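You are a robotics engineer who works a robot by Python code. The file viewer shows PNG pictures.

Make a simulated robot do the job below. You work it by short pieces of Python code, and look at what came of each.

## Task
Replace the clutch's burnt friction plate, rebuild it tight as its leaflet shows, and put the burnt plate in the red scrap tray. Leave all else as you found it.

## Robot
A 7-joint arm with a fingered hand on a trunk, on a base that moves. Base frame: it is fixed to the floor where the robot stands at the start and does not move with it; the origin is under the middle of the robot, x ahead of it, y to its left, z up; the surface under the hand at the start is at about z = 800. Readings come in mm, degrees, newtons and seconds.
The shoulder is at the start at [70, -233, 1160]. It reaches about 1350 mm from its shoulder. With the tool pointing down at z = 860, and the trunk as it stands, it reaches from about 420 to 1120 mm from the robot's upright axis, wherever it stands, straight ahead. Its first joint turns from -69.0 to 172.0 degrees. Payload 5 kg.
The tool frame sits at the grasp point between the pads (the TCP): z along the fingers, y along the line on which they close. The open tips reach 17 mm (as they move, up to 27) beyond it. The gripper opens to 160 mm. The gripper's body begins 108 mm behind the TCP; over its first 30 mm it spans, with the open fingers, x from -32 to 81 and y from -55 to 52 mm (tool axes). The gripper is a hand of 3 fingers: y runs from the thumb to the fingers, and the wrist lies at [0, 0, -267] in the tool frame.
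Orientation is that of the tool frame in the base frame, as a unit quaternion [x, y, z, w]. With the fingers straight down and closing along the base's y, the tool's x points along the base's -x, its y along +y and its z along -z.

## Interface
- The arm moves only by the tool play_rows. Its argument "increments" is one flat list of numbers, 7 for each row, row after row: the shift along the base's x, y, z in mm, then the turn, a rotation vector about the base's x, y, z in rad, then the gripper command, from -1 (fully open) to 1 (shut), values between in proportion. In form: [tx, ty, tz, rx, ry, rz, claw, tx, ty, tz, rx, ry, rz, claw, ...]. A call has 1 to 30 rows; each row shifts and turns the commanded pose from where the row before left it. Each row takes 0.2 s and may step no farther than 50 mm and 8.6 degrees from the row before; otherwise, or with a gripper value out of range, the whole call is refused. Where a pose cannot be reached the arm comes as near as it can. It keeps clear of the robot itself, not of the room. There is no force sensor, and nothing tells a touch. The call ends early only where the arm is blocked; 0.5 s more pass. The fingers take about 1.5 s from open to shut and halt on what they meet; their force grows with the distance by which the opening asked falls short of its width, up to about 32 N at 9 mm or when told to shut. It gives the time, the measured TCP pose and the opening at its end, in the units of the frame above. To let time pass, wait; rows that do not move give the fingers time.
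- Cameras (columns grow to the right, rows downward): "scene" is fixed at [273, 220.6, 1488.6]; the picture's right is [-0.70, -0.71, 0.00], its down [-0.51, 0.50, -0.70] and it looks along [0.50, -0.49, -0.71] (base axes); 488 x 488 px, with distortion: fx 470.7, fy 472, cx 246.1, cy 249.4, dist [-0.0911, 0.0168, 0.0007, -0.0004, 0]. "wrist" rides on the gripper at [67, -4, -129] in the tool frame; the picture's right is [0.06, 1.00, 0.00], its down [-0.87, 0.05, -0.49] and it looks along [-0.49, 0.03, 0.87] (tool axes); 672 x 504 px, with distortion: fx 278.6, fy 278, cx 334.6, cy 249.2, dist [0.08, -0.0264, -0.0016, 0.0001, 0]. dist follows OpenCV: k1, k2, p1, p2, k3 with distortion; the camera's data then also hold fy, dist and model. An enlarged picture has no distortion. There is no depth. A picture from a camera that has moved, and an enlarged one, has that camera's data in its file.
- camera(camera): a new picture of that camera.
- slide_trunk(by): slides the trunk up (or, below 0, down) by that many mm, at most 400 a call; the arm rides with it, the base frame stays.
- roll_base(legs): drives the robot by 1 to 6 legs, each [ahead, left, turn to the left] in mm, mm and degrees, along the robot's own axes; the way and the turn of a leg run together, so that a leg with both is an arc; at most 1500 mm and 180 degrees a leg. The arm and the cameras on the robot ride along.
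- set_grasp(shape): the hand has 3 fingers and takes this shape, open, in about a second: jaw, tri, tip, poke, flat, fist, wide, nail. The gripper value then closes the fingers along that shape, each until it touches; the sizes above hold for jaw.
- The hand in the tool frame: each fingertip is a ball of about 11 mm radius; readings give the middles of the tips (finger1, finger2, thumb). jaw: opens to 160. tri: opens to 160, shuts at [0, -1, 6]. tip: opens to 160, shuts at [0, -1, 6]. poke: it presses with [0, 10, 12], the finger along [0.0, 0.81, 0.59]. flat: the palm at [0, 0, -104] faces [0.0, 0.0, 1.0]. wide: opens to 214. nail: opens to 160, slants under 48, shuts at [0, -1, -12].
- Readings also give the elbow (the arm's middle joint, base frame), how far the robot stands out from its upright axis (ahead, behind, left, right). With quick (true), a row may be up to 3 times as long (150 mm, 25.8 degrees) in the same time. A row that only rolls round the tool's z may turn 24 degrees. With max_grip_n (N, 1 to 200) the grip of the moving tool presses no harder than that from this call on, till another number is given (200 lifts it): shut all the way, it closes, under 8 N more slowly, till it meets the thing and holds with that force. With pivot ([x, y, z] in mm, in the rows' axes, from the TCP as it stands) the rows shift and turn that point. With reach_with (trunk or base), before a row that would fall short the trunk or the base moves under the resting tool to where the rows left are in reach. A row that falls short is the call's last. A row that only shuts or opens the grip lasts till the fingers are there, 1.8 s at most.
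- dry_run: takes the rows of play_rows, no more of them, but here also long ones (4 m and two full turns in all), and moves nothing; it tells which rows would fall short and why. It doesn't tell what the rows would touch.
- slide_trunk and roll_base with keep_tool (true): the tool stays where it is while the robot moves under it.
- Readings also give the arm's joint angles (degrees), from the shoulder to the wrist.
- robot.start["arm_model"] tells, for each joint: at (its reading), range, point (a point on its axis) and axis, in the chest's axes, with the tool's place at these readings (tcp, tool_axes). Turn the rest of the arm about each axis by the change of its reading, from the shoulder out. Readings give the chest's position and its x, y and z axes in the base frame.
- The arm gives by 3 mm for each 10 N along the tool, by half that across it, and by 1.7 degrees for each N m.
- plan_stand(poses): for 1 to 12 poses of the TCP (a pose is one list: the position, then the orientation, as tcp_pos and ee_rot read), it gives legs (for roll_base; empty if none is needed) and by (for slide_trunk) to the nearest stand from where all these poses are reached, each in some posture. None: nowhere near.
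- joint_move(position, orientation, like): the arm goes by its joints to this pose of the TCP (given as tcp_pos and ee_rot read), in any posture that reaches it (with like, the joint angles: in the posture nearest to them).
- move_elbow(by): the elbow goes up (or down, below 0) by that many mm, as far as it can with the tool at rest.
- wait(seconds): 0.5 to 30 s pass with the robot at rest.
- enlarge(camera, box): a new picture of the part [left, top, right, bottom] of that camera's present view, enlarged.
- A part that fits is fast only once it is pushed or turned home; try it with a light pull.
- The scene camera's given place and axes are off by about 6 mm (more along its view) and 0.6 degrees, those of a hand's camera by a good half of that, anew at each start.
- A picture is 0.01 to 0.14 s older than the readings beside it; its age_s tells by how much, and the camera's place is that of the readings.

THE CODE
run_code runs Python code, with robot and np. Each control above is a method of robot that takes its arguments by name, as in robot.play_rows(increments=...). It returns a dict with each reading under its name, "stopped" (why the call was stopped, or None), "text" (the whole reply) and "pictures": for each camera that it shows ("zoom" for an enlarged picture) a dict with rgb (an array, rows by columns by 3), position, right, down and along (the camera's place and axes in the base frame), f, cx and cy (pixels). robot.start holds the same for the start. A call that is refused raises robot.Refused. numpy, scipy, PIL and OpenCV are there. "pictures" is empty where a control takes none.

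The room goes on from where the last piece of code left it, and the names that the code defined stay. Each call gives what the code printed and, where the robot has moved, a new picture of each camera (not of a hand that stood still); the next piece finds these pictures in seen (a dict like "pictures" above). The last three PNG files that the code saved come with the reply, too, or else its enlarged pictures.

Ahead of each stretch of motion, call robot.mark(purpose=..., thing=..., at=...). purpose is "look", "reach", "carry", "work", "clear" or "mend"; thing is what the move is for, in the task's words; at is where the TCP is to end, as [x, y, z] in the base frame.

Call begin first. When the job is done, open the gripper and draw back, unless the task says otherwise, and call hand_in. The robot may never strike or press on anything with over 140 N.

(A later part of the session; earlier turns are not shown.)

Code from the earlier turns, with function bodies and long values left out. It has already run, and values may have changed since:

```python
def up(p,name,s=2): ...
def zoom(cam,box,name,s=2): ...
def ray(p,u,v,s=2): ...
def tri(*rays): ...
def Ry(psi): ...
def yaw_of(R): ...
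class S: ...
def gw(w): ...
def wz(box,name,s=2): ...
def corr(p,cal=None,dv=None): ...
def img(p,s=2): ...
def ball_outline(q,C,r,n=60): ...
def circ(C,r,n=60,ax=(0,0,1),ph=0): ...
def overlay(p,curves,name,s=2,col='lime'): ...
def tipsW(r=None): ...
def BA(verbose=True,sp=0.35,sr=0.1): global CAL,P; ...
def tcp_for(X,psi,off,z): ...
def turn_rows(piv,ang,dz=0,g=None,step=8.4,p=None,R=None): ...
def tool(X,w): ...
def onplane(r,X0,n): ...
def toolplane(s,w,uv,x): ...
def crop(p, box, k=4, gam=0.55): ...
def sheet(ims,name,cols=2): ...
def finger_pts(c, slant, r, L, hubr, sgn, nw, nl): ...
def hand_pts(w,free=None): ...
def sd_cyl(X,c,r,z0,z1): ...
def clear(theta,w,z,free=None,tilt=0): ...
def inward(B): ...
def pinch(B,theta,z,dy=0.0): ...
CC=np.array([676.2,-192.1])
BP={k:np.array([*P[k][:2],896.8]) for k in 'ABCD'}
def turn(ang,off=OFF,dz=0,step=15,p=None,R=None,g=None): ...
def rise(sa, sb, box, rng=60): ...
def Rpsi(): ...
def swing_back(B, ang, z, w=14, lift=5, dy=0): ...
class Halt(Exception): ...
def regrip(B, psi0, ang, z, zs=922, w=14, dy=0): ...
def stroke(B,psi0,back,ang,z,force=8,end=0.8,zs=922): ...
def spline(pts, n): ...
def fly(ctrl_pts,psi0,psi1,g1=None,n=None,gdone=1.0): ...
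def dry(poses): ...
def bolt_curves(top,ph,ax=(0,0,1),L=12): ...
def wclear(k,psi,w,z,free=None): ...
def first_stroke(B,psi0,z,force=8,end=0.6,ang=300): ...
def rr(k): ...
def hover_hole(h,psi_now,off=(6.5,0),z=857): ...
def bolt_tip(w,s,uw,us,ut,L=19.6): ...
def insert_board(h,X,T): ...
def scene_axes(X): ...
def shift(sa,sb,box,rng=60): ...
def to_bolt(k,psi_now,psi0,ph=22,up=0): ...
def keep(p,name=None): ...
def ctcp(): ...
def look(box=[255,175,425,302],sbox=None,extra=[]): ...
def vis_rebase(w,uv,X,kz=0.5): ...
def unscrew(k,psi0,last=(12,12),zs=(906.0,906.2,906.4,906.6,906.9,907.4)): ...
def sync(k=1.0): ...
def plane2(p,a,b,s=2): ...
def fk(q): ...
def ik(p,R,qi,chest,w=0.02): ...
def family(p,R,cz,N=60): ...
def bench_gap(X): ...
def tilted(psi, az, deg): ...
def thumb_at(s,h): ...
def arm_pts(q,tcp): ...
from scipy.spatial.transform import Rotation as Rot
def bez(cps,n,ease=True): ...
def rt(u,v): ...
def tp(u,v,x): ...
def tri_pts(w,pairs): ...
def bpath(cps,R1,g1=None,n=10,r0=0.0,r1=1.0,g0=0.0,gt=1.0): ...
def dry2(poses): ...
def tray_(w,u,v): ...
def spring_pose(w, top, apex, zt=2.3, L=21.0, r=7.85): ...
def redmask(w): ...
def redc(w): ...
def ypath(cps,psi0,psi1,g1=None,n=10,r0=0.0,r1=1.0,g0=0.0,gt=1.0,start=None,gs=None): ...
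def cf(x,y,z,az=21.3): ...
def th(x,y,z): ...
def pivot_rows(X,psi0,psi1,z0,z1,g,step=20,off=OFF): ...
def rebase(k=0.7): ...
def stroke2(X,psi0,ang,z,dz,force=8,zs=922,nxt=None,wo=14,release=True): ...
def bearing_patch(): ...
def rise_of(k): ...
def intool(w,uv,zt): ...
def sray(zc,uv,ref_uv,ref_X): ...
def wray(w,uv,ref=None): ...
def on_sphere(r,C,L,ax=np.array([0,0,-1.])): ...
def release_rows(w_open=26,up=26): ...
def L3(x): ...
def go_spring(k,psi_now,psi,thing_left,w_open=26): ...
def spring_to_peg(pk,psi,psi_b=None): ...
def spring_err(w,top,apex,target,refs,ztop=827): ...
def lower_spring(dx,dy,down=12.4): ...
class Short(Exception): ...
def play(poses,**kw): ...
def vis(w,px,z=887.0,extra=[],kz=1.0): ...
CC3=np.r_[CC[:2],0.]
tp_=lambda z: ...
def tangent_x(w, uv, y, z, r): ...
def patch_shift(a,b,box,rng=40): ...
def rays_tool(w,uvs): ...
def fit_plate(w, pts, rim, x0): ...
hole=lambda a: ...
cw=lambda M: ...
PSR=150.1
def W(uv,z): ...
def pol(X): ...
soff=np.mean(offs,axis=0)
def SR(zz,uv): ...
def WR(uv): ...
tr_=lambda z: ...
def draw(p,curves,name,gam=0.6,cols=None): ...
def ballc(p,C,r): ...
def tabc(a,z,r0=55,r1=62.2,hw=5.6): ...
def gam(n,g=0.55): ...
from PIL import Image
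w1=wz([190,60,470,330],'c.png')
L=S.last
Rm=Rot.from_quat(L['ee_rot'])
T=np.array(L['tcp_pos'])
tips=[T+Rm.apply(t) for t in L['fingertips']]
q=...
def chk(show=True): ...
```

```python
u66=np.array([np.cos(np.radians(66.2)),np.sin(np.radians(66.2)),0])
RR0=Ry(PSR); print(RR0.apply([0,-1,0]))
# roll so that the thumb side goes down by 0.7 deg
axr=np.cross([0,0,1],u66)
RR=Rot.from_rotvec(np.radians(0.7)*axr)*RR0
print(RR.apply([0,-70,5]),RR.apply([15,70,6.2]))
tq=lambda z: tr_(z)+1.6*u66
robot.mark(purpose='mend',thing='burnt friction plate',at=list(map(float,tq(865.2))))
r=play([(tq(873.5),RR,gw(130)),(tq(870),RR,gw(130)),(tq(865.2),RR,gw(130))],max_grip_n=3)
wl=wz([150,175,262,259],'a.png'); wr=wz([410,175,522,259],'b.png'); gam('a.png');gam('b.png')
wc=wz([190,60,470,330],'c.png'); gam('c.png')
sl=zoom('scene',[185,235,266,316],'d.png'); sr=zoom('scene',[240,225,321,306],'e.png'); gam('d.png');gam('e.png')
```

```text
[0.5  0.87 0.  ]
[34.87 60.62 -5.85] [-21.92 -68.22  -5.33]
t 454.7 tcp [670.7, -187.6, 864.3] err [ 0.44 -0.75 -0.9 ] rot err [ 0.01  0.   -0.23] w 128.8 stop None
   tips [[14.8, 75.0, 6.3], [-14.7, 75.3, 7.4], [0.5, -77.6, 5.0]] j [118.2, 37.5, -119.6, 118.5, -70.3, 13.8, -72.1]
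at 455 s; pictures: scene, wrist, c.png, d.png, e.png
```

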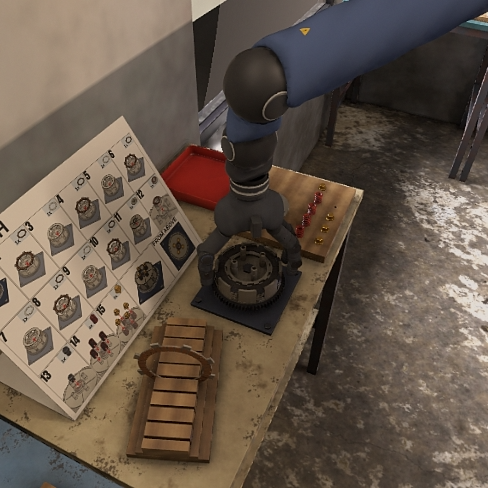

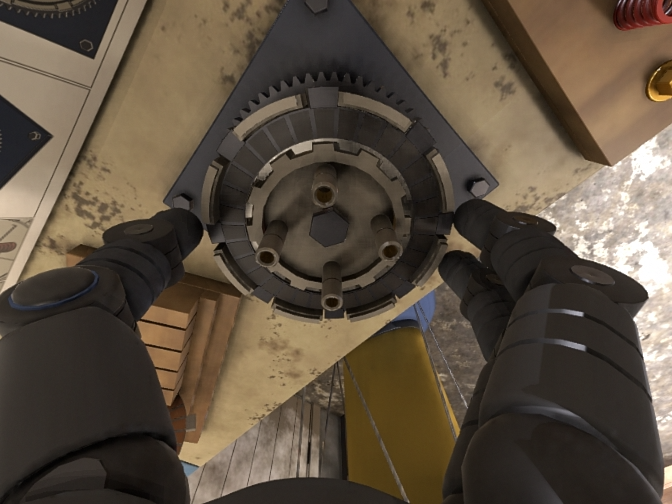

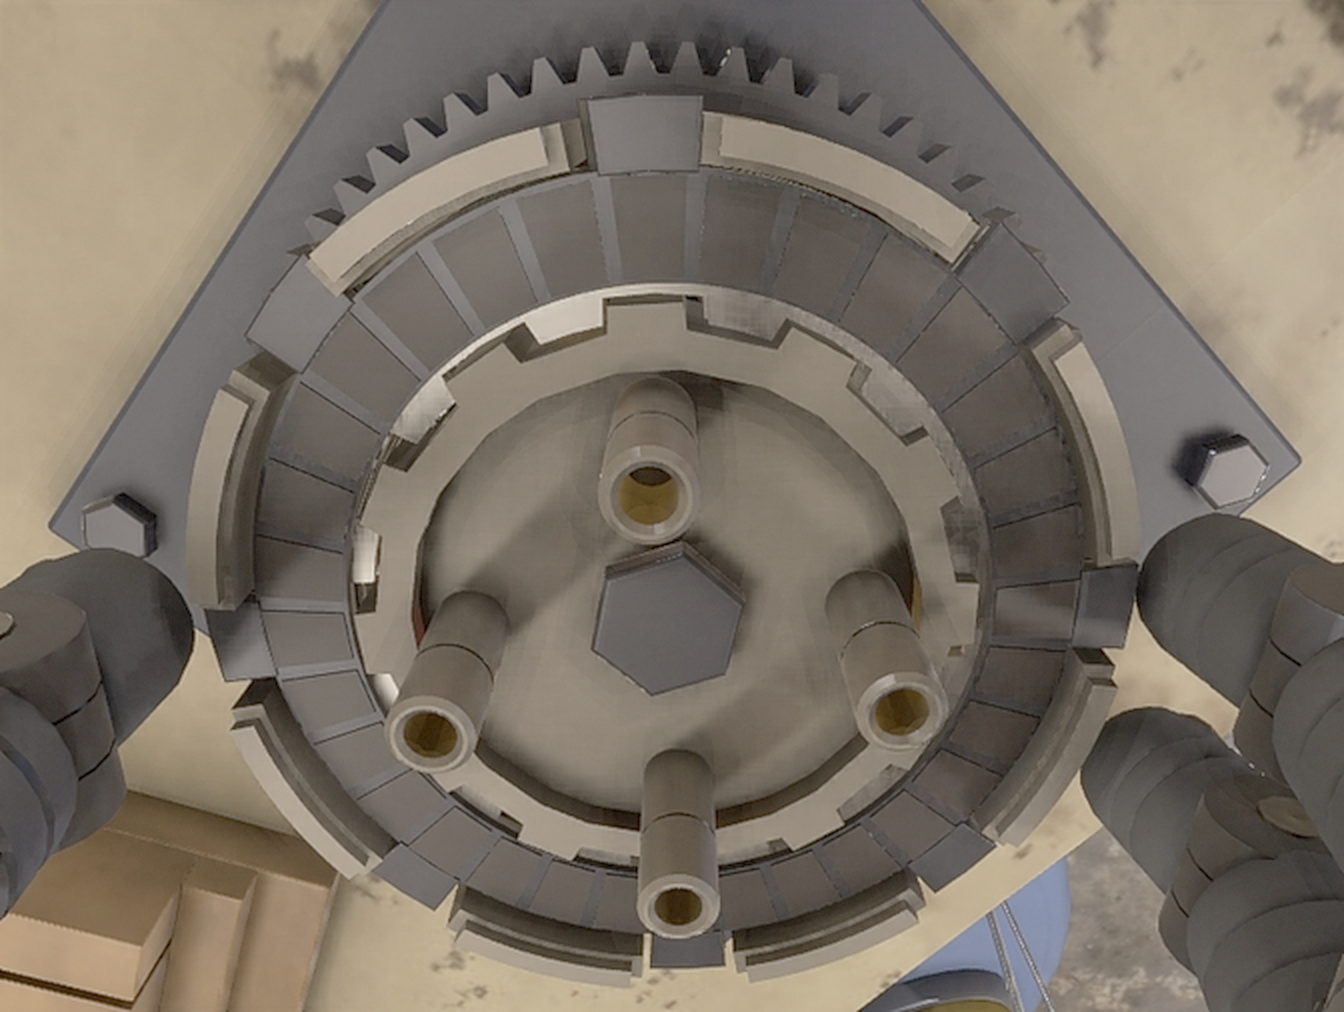

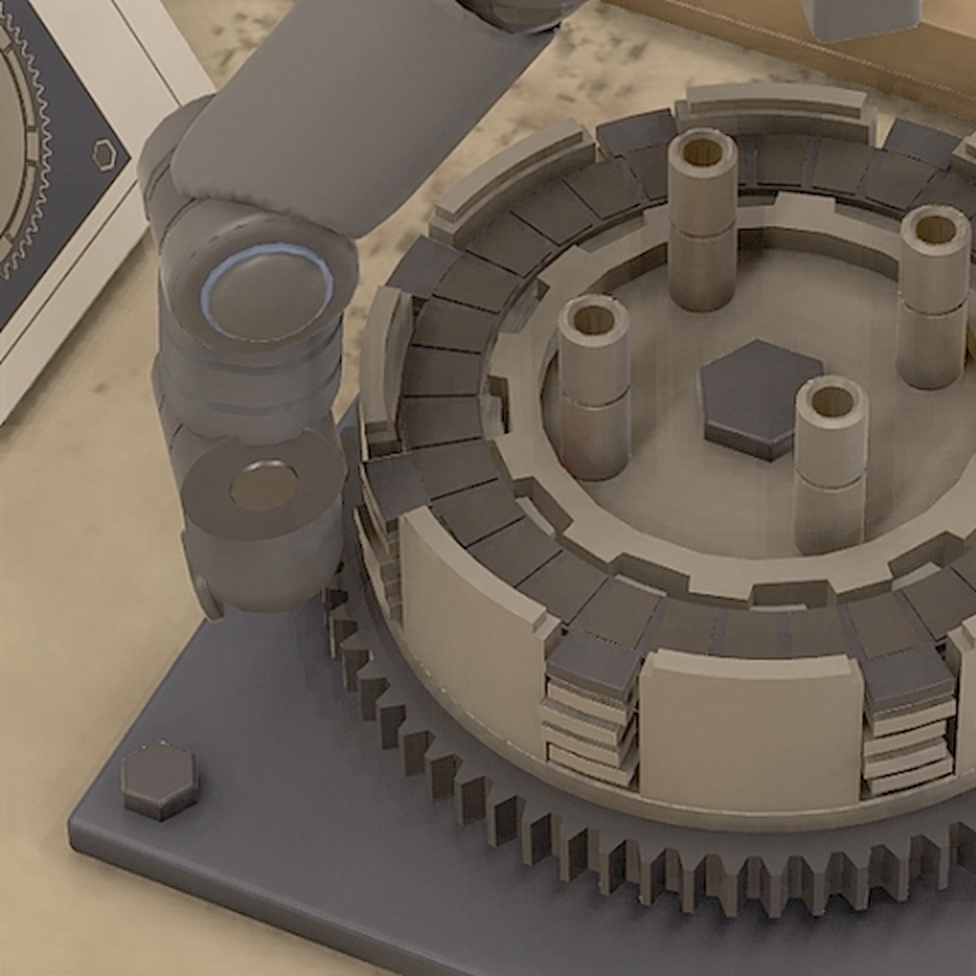

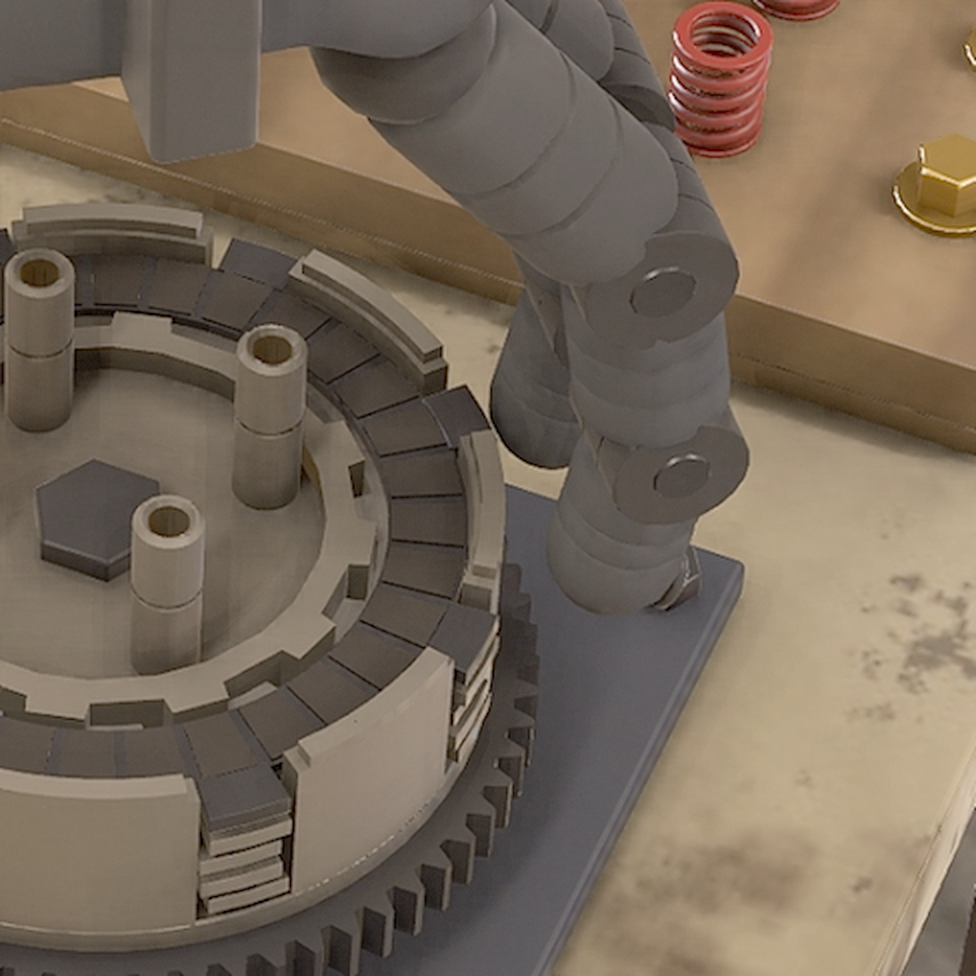

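View a.png

```text
The path a.png is not an absolute path, it should start with `/`. Maybe you meant /a.png?
```

```python
import os; print(os.getcwd())
from scipy.optimize import least_squares
def fitball(rays,X0,r0=None):
    def f(x):
        r=x[3] if r0 is None else r0
        return [np.linalg.norm(np.cross(x[:3]-o,d))-r for o,d in rays]
    s=least_squares(f,np.r_[X0,10.]); return s.x,np.round(s.fun,2)
W=lambda w,uv: ray(corr(w),*uv)
tcf=tri(W(wc,(205,610)),SR(sl,(362,462))); print('thumb tab corner',tcf, pol(tcf[0]))
tcf2=tri(W(wc,(1137,566)),SR(sr,(466,385))); print('f1 tab corner',tcf2, pol(tcf2[0]))
for nm,uvw,uvs,zz in (('A',(648,494),(702,152),sl),('C',(430,733),(594,319),sl),('B',(901,710),(272,349),sr),('D',(678,904),(168,520),sr)):
    print(nm,tri(W(wc,uvw),SR(zz,uvs)))
b=fitball([W(wc,p) for p in [(100,548),(140,558),(175,585),(192,620),(188,655)]]+[SR(sl,p) for p in [(342,560),(330,585),(300,605),(270,612),(240,608)]],[708,-121,858]); print('thumb',b,pol(b[0][:3]))
b=fitball([W(wc,p) for p in [(1215,514),(1175,528),(1147,560),(1138,595),(1148,632)]]+[SR(sr,p) for p in [(491,400),(493,425),(505,448),(530,464),(555,468)]],[646,-260,858]); print('f1',b,pol(b[0][:3]))
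up(wl,'a.png',2); up(wr,'b.png',2); gam('a.png'); gam('b.png')
```

```text
/workdir/runs/start0
thumb tab corner (array([ 706.38, -137.88,  863.15]), [0.04, 0.04]) (62.1, 60.9)
f1 tab corner (array([ 655.03, -250.33,  861.74]), [0.37, 0.37]) (62.0, 250.0)
A (array([ 700.35, -202.19,  887.34]), [0.23, 0.23])
C (array([ 686.63, -166.63,  887.74]), [0.42, 0.42])
B (array([ 664.51, -215.86,  887.35]), [0.03, 0.03])
D (array([ 650.97, -180.2 ,  887.69]), [0.18, 0.18])
thumb (array([ 708.98, -120.25,  859.35,   11.91]), array([ 0.24,  0.1 , -0.13, -0.36, -0.94,  0.57,  0.79,  0.19, -0.12, -0.34])) (79.0, 65.5)
f1 (array([ 644.6 , -259.86,  858.43,   10.19]), array([ 0.13, -0.22, -0.68, -0.66, -0.24,  0.23,  0.51,  0.68,  0.3 , -0.05])) (74.8, 245.0)
at 455 s; pictures: a.png, b.png
```

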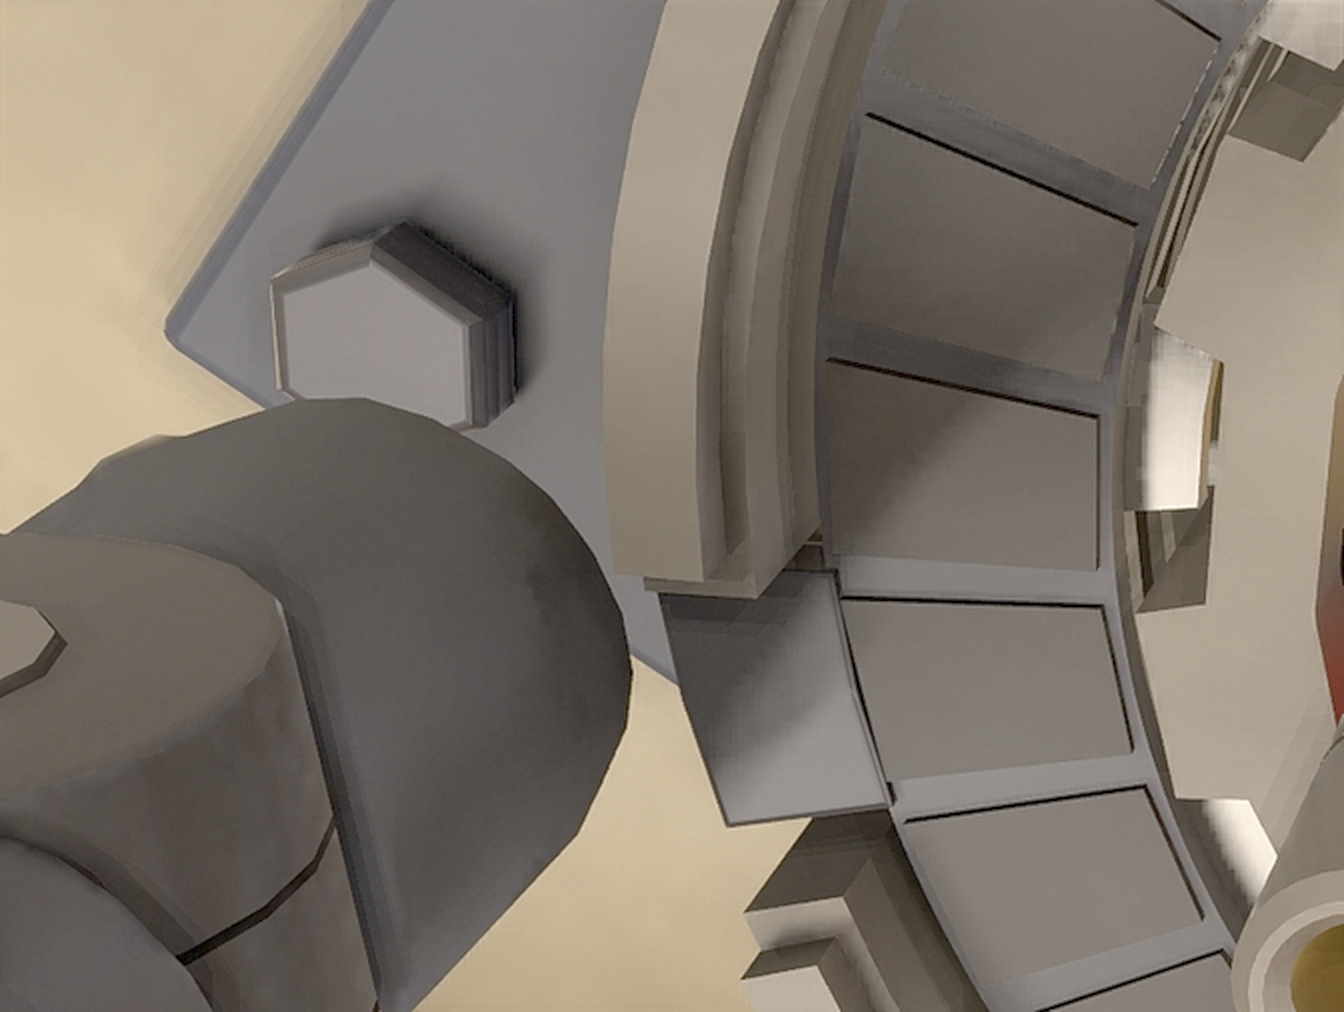

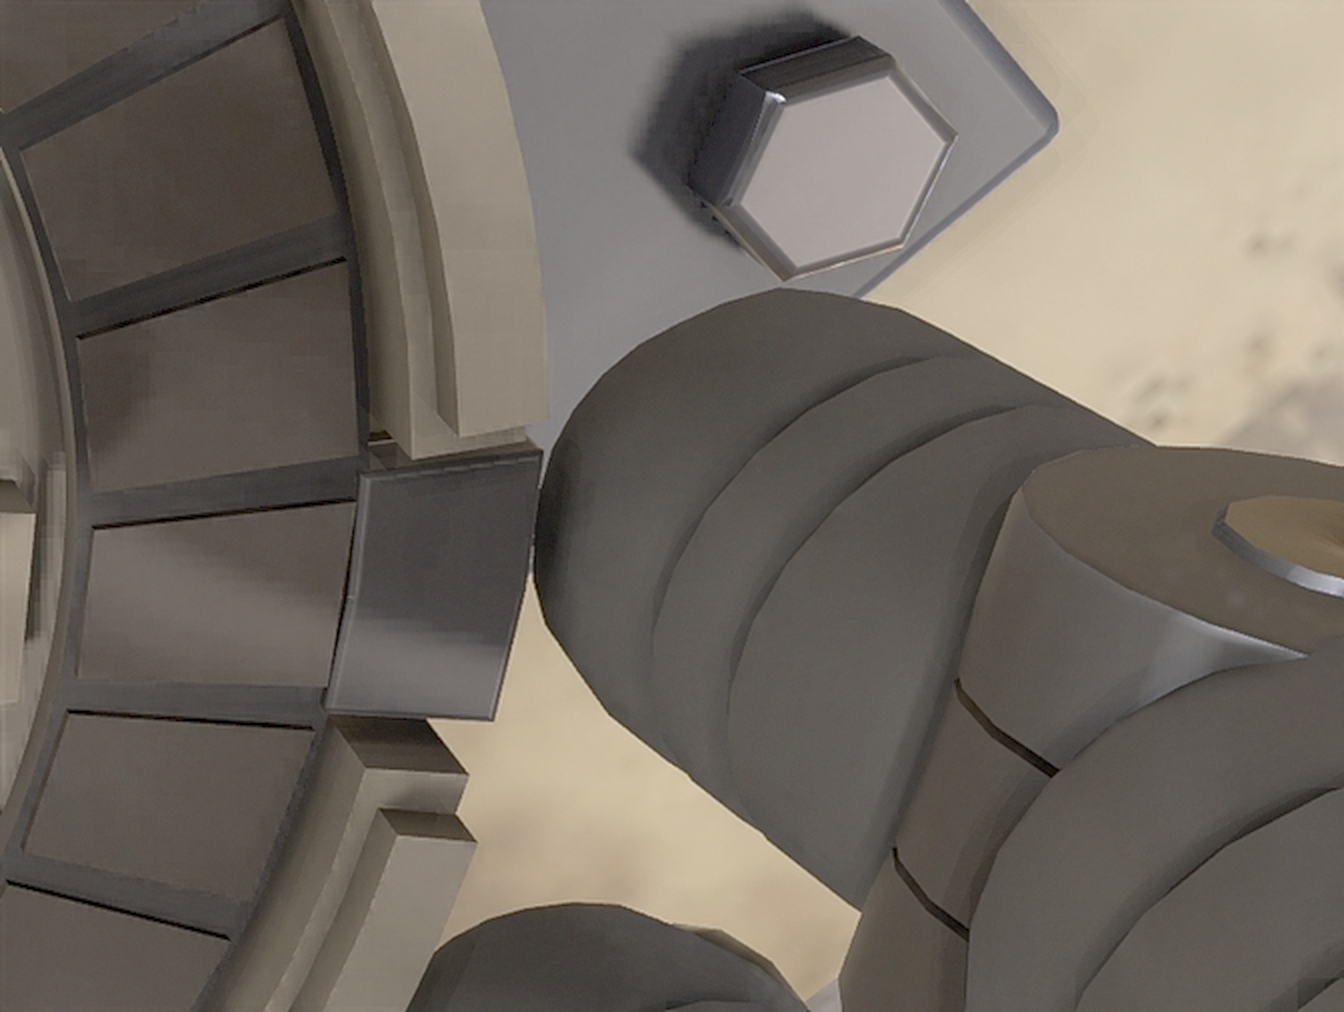

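```python
for nm,uvw,uvs,zz in (('336L',(585,99),(597,125),sl),('336R',(702,96),(669,108),sl),('291L',(1003,222),(231,240),sr),('21L',(246,336),(386,283),sl),('21R',(301,257),(424,237),sl),('246in',(1083,573),(424,399),sr),('156R',(724,967),(289,803),sr)):
    t=tri(W(wc,uvw),SR(zz,uvs)); print(nm,t,pol(t[0]))
```

```text
336L (array([ 734.79, -212.31,  861.56]), [0.32, 0.32]) (62.0, 341.0)
336R (array([ 729.56, -223.44,  861.27]), [0.02, 0.02]) (61.9, 329.6)
291L (array([ 703.09, -248.02,  860.68]), [0.55, 0.55]) (62.1, 295.7)
21L (array([ 731.68, -164.99,  862.78]), [0.33, 0.33]) (61.7, 26.0)
21R (array([ 735.55, -175.96,  862.19]), [0.6, 0.6]) (61.5, 15.2)
246in (array([ 657.44, -243.56,  861.82]), [0.44, 0.44]) (54.8, 250.0)
156R (array([ 616.33, -170.75,  861.94]), [0.03, 0.03]) (63.6, 160.4)
at 455 s; pictures: none, as the robot has not moved
```

```python
tq=lambda z: tr_(z)+1.2*u66
robot.mark(purpose='reach',thing='burnt friction plate',at=list(map(float,tq(866.0))))
r=play([(tq(866.0),RR,gw(125)),(tq(866.0),RR,gw(120))],max_grip_n=3)
SZ=[200,225,300,325]
ser=[(r['time_s'],robot.enlarge(camera='scene',box=SZ)['pictures']['zoom'],robot.enlarge(camera='wrist',box=[170,140,490,380])['pictures']['zoom'])]
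robot.mark(purpose='work',thing='burnt friction plate',at=list(map(float,tq(870.5))))
r=play([(tq(868.3),RR,gw(120)),(tq(870.5),RR,gw(120))],max_grip_n=3)
for i in range(3):
    a=robot.enlarge(camera='scene',box=SZ); b=robot.enlarge(camera='wrist',box=[170,140,490,380])
    ser.append((a.get('time_s'),a['pictures']['zoom'],b['pictures']['zoom']))
print([s[0] for s in ser])
def sheet(ims,name,cols=2,g=0.6,s=1.0):
    ims=[Image.fromarray((((x/255.)**g)*255).astype(np.uint8)) for x in ims]
    ims=[x.resize((int(x.width*s),int(x.height*s)),Image.LANCZOS) for x in ims]
    w,h=ims[0].size; o=Image.new('RGB',(w*cols,h*((len(ims)+cols-1)//cols)))
    for i,x in enumerate(ims): o.paste(x,(w*(i%cols),h*(i//cols)))
    o.save(name)
sheet([s[1]['rgb'] for s in ser],'a.png',s=1.5); sheet([s[2]['rgb'] for s in ser],'b.png',s=1.2)
```

```text
t 456.0 tcp [669.8, -188.3, 865.0] err [-0.3  -1.09 -1.  ] rot err [-0.11  0.03 -0.37] w 121.0 stop None
   tips [[15.6, 72.3, 6.2], [-14.6, 69.9, 5.6], [0.3, -72.0, 5.6]] j [118.3, 37.4, -119.6, 118.4, -70.4, 13.9, -72.1]
t 456.8 tcp [670.1, -188.0, 869.9] err [ 0.   -0.79 -0.6 ] rot err [-0.02 -0.11 -0.37] w 120.3 stop None
   tips [[15.6, 72.3, 6.2], [-14.6, 69.9, 5.6], [0.3, -72.0, 5.6]] j [119.0, 37.3, -120.1, 118.5, -70.0, 14.3, -72.0]
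[456.0, None, None, None]
at 457 s; pictures: scene, wrist, a.png, b.png
```

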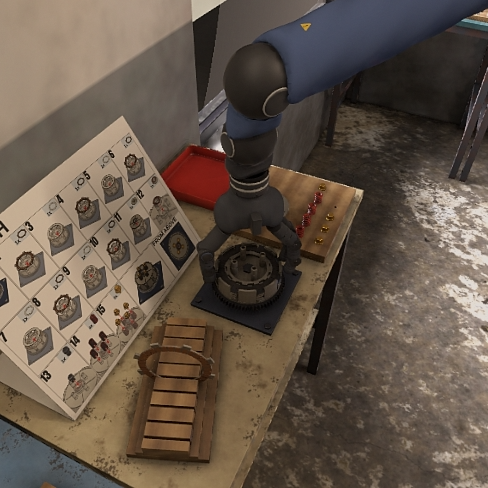

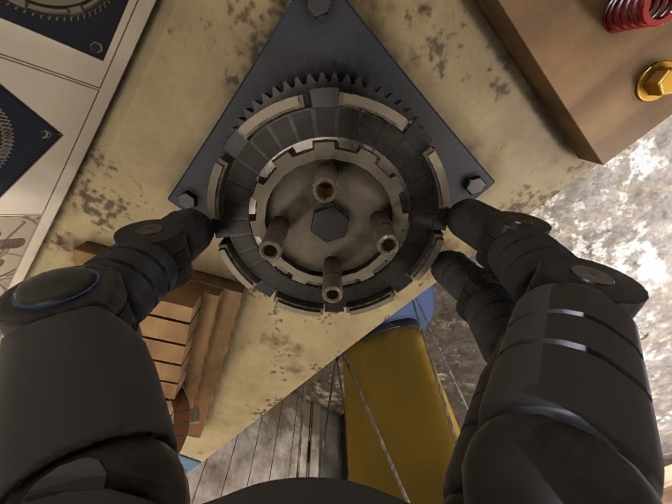

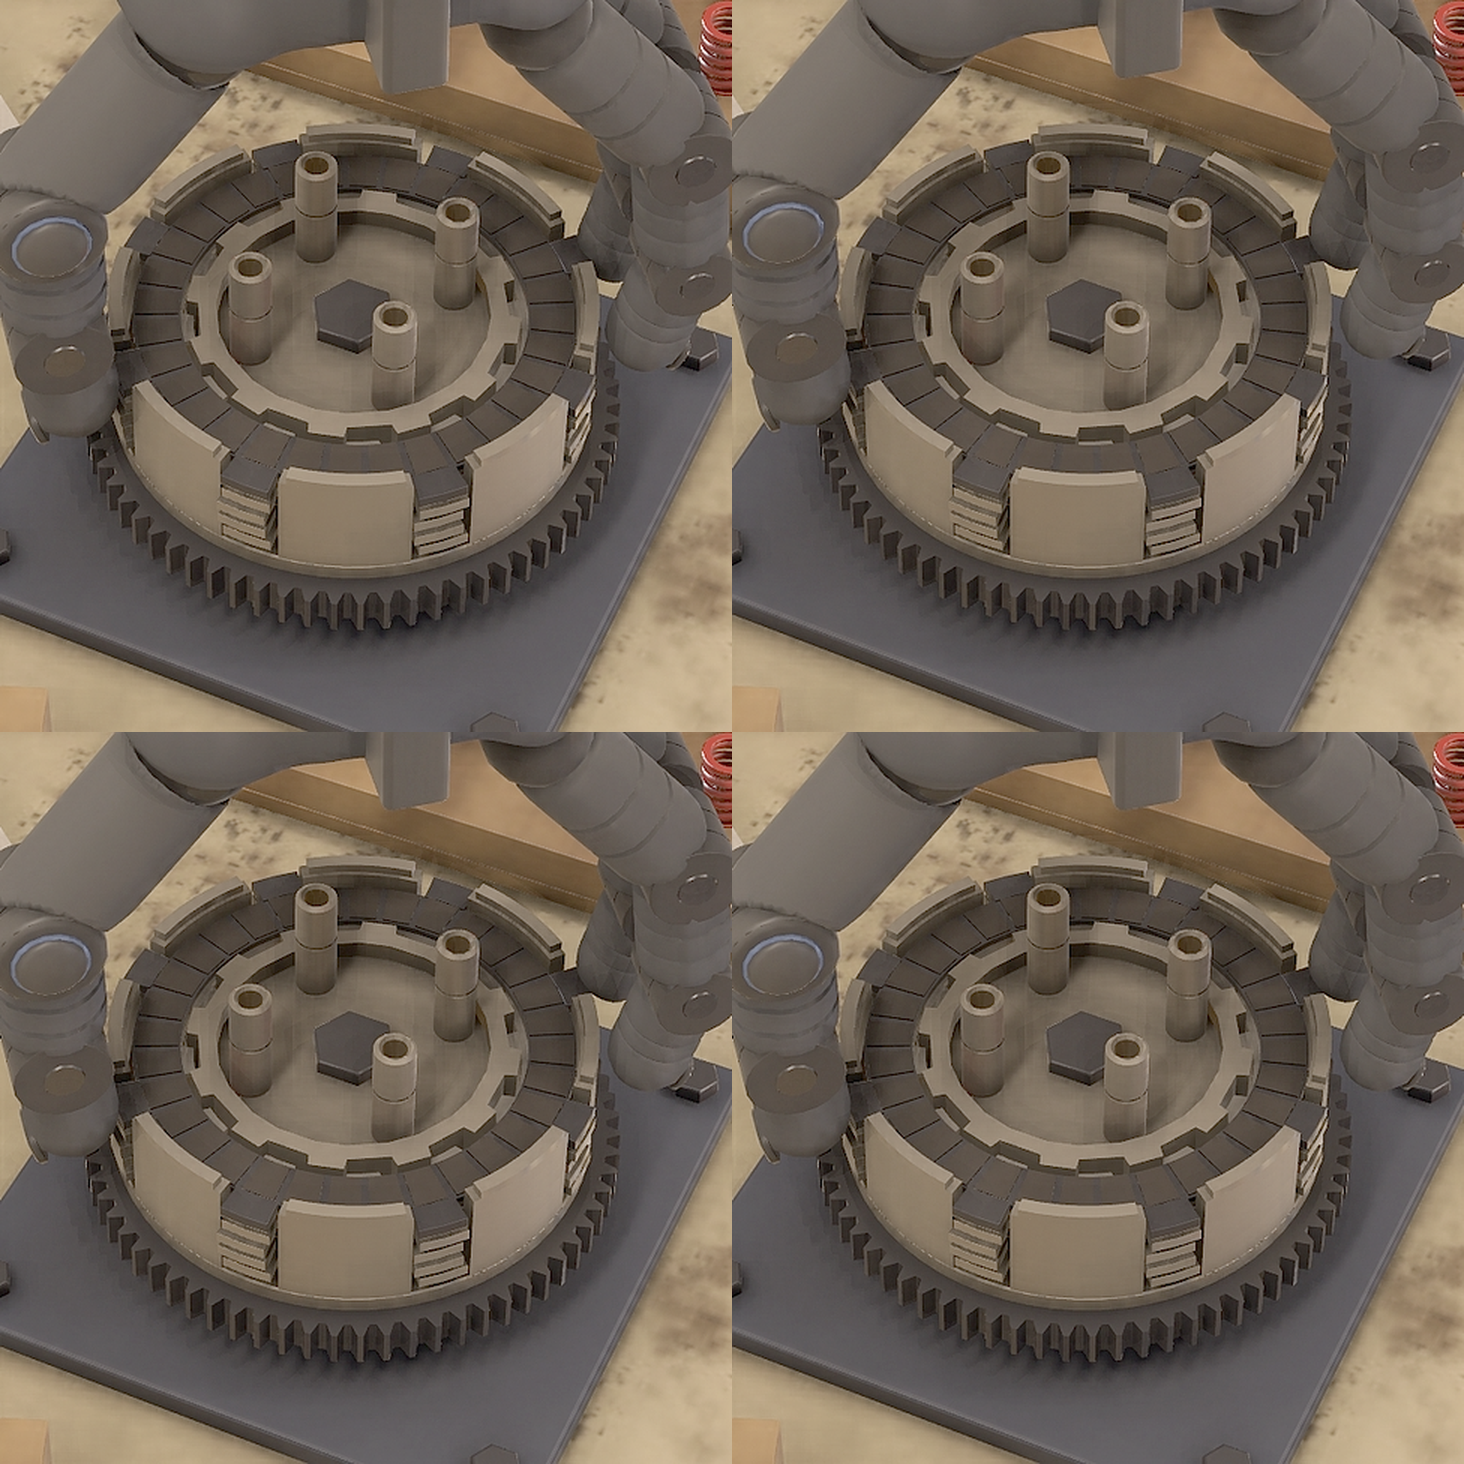

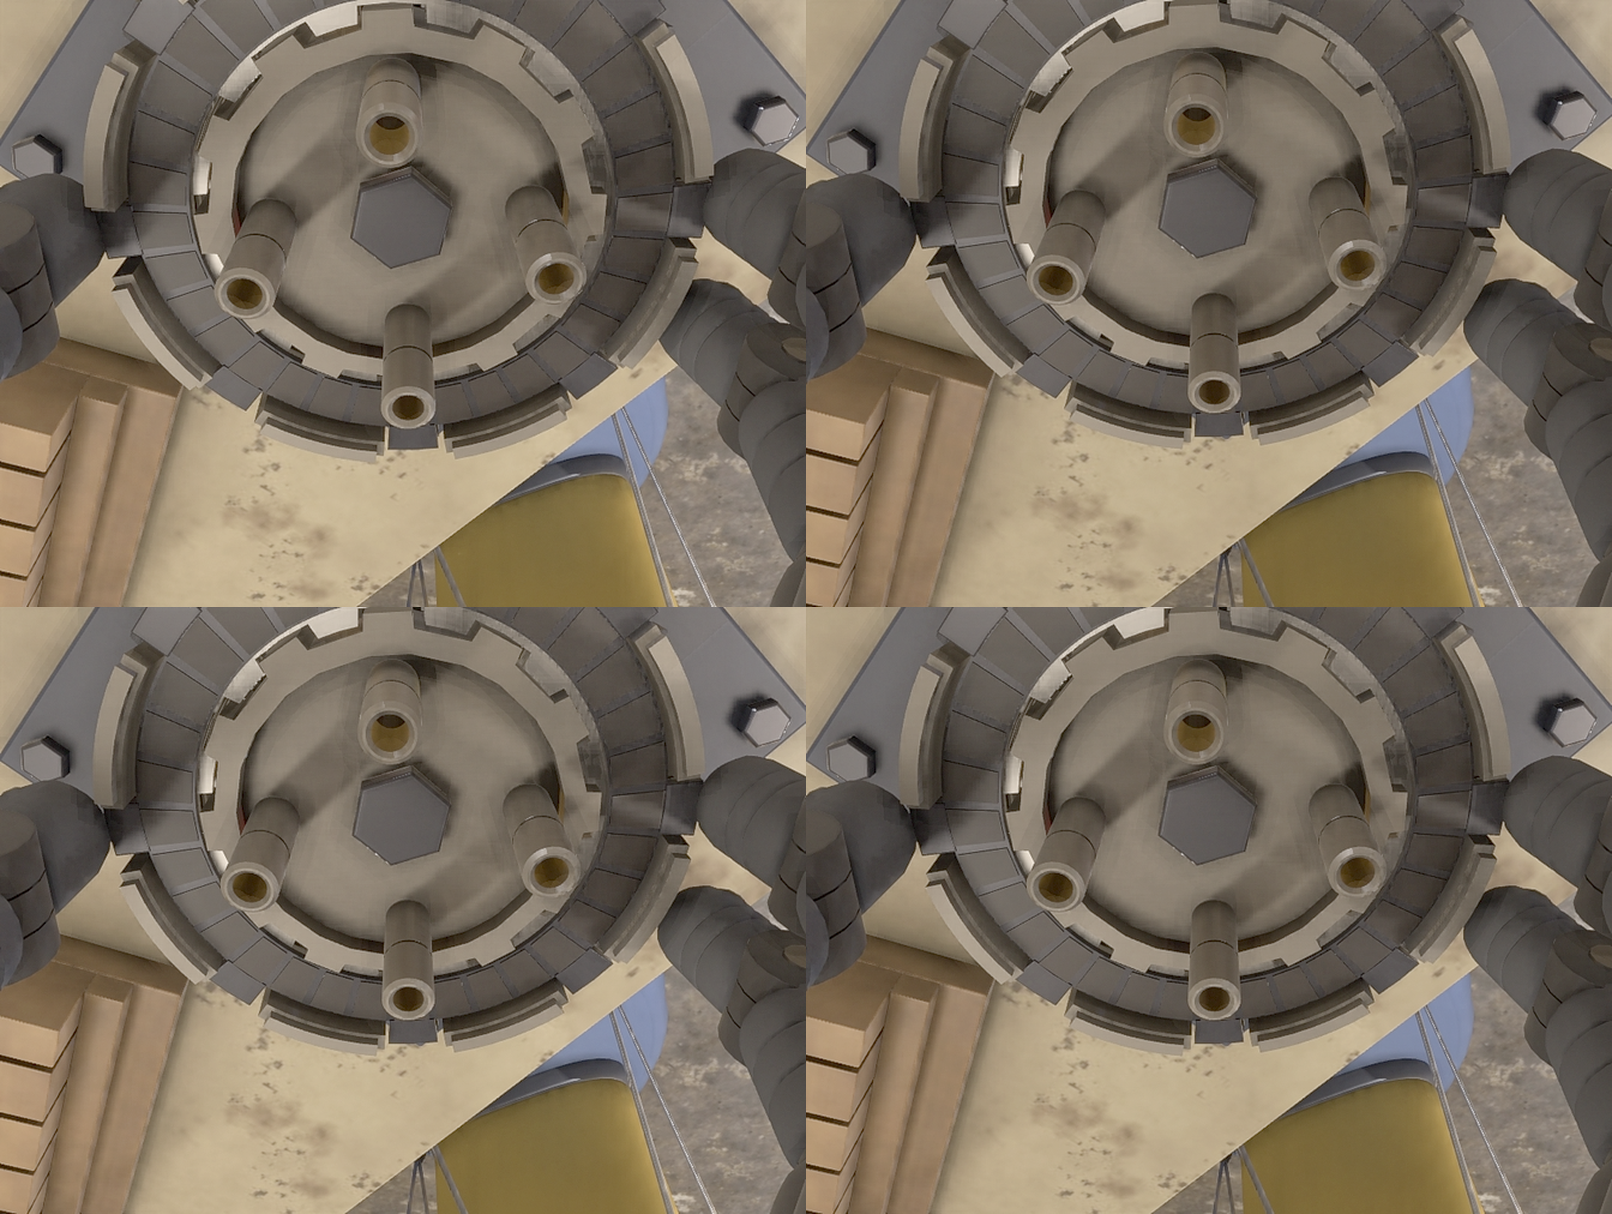

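```python
robot.mark(purpose='mend',thing='burnt friction plate',at=list(map(float,tq(865.8))))
r=play([(tq(868),RR,gw(124)),(tq(865.8),RR,gw(124)),(tq(865.8),RR,gw(124)),(tq(865.8),RR,1.0)],max_grip_n=5)
def snap():
    return (robot.enlarge(camera='scene',box=SZ)['pictures']['zoom'],robot.enlarge(camera='wrist',box=[170,185,282,269])['pictures']['zoom'],robot.enlarge(camera='wrist',box=[395,180,507,264])['pictures']['zoom'])
ser=[snap()]
robot.mark(purpose='work',thing='burnt friction plate',at=list(map(float,tq(870.3))))
r=play([(tq(868.0),RR,1.0),(tq(870.3),RR,1.0)],max_grip_n=5)
ser.append(snap())
sheet([s[0]['rgb'] for s in ser],'a.png',s=1.7); sheet([x['rgb'] for s in ser for x in s[1:]],'b.png',s=1.1)
```

```text
t 458.5 tcp [670.2, -188.2, 866.4] err [ 0.1  -0.99  0.6 ] rot err [-0.25 -0.05 -0.01] w 113.6 stop None
   tips [[14.6, 68.1, 4.5], [-14.8, 67.2, 5.6], [0.1, -70.0, 3.5]] j [118.7, 37.1, -120.2, 118.4, -70.0, 14.0, -72.3]
t 459.5 tcp [669.6, -186.6, 874.8] err [-0.5   0.61  4.5 ] rot err [ 0.06 -0.25 -0.23] w 112.7 stop None
   tips [[14.9, 65.4, 6.7], [-14.7, 66.3, 6.4], [-0.3, -64.8, 4.6]] j [119.1, 37.5, -119.9, 118.7, -70.1, 14.3, -72.2]
at 459 s; pictures: scene, wrist, a.png, b.png
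```

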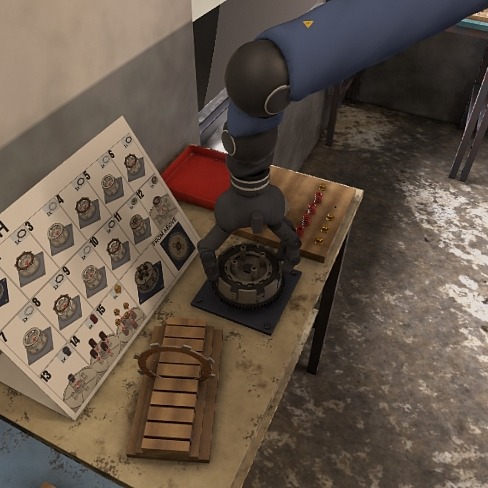

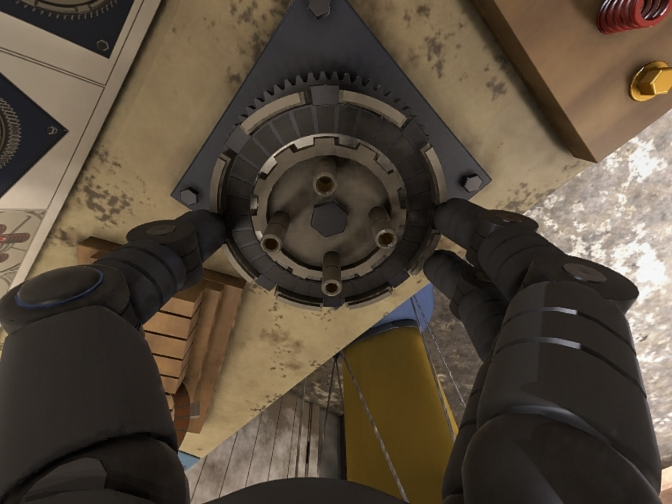

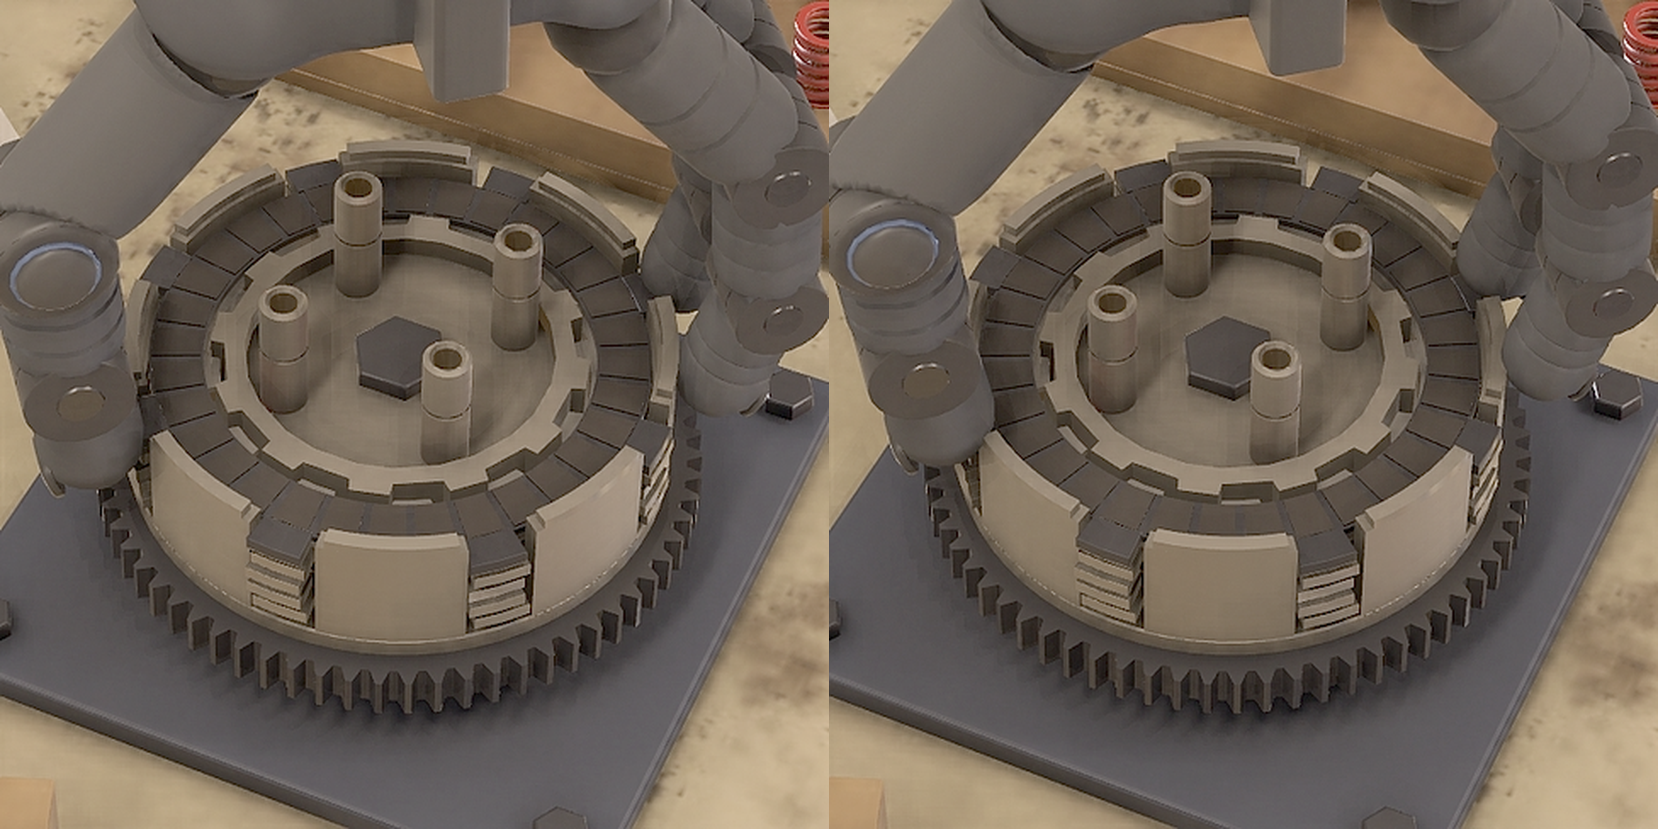

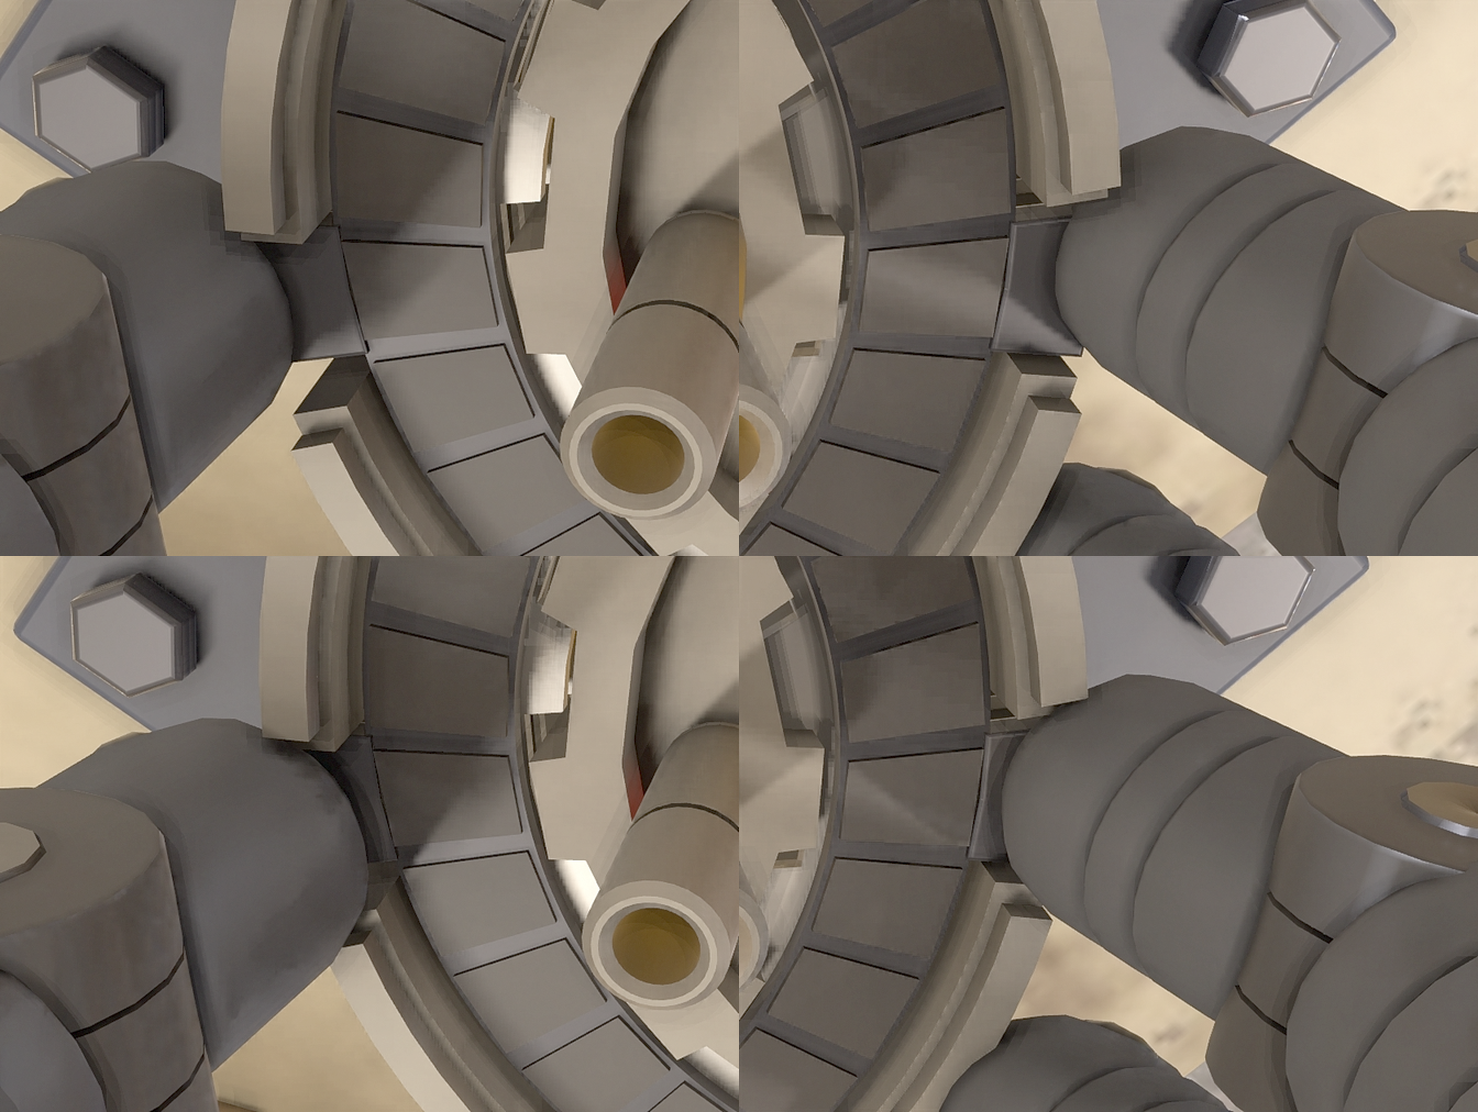

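```python
AZ=246.2
es=np.array([np.cos(np.radians(AZ)),np.sin(np.radians(AZ)),0]); et=np.cross([0,0,1],es); ez=np.array([0,0,1.])
def Rroll(rho,es=es):
    a=np.radians(rho); y=np.cos(a)*es-np.sin(a)*ez; z=-np.sin(a)*es-np.cos(a)*ez
    return Rot.from_matrix(np.array([np.cross(y,z),y,z]).T)
print(Rroll(0).apply([1,0,0]),et,yaw_of(Rroll(0)))
yf=lambda w: 11+0.495*w
DL=np.zeros(3)
def lid(s,t,z,rho,w,x=15.,C=None,es=es,g=None):
    C=CC3 if C is None else C
    R=Rroll(rho,es); X=np.r_[C[:2],0]+s*es+t*np.cross(ez,es)+z*ez+DL
    return (X-R.apply([x,yf(w),6.0]),R,gw(w) if g is None else g)
stz=lambda X: np.round([(X-CC3)@es,(X-CC3)@et,X[2]],1)
Ps=[(tq(880),RR,gw(124)),lid(74,0,873,6,124),lid(75,0,867,13,120),lid(75,0,861,20,116),lid(75,0,857.5,25,113)]
for p in Ps: print(np.round(p[0],1),stz(p[0]+p[1].apply([0,-70,5])))
print(dry(Ps))
```

```text
[ 0.91 -0.4   0.  ] [ 0.91 -0.4   0.  ] 156.20000000000002
[ 670.1 -187.2  880. ] [-71.5  -0.1 874.2]
[ 661.4 -188.5  886.5] [-67.5 -15.  888.9]
[ 659.3 -193.1  888.7] [-61.6 -15.  899.6]
[ 657.3 -197.7  890. ] [-54.7 -15.  909.3]
[ 655.7 -201.5  891.2] [-48.7 -15.  916.3]
every row is in reach
fingertips at the last pose, as now bent (base frame): [[646.0, -259.0, 857.0], [618.0, -248.0, 856.0], [680.0, -146.0, 914.0]]
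None
at 459 s; pictures: scene, wrist
```

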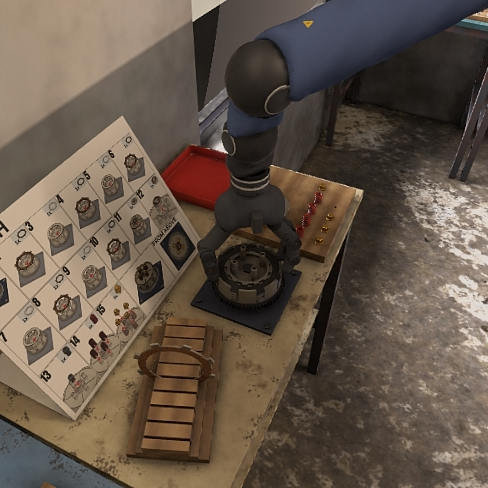

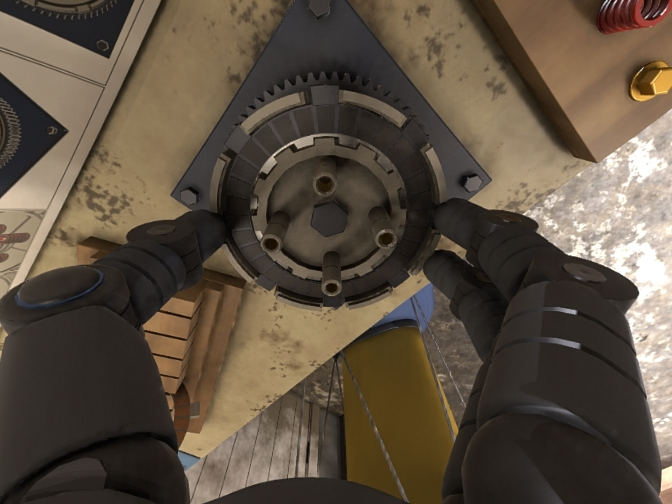

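```python
robot.mark(purpose='reach',thing='burnt friction plate',at=list(map(float,Ps[-1][0])))
r=play(Ps,max_grip_n=10)
wr=wz([395,170,507,254],'b.png'); gam('b.png')
sr=zoom('scene',[240,225,321,306],'e.png'); 
L=S.last; Rm=Rot.from_quat(L['ee_rot']); T=np.array(L['tcp_pos']); tips=[T+Rm.apply(t) for t in L['fingertips']]; print([stz(t) for t in tips])
q=dict(sr); q['position']=np.array(sr['position'])+soff
draw(q,[ballc(q,t,r) for t,r in zip(tips,(10.2,10.2,11.9))]+[tabc(21.2+45*k,861) for k in range(8)],'e.png',cols=['red']*3+['lime']*8)
```

```text
Traceback (most recent call last):
  File "code176", line 2, in <module>
    r=play(Ps,max_grip_n=10)
  File "code132", line 7, in play
    r=_play0(poses[i:i+30],**kw)
  File "code29", line 10, in play
    r=robot.play_rows(increments=rows,**kw)
Refused: row 2 steps farther than a row can; nothing moved
at 459 s; pictures: scene, wrist
```

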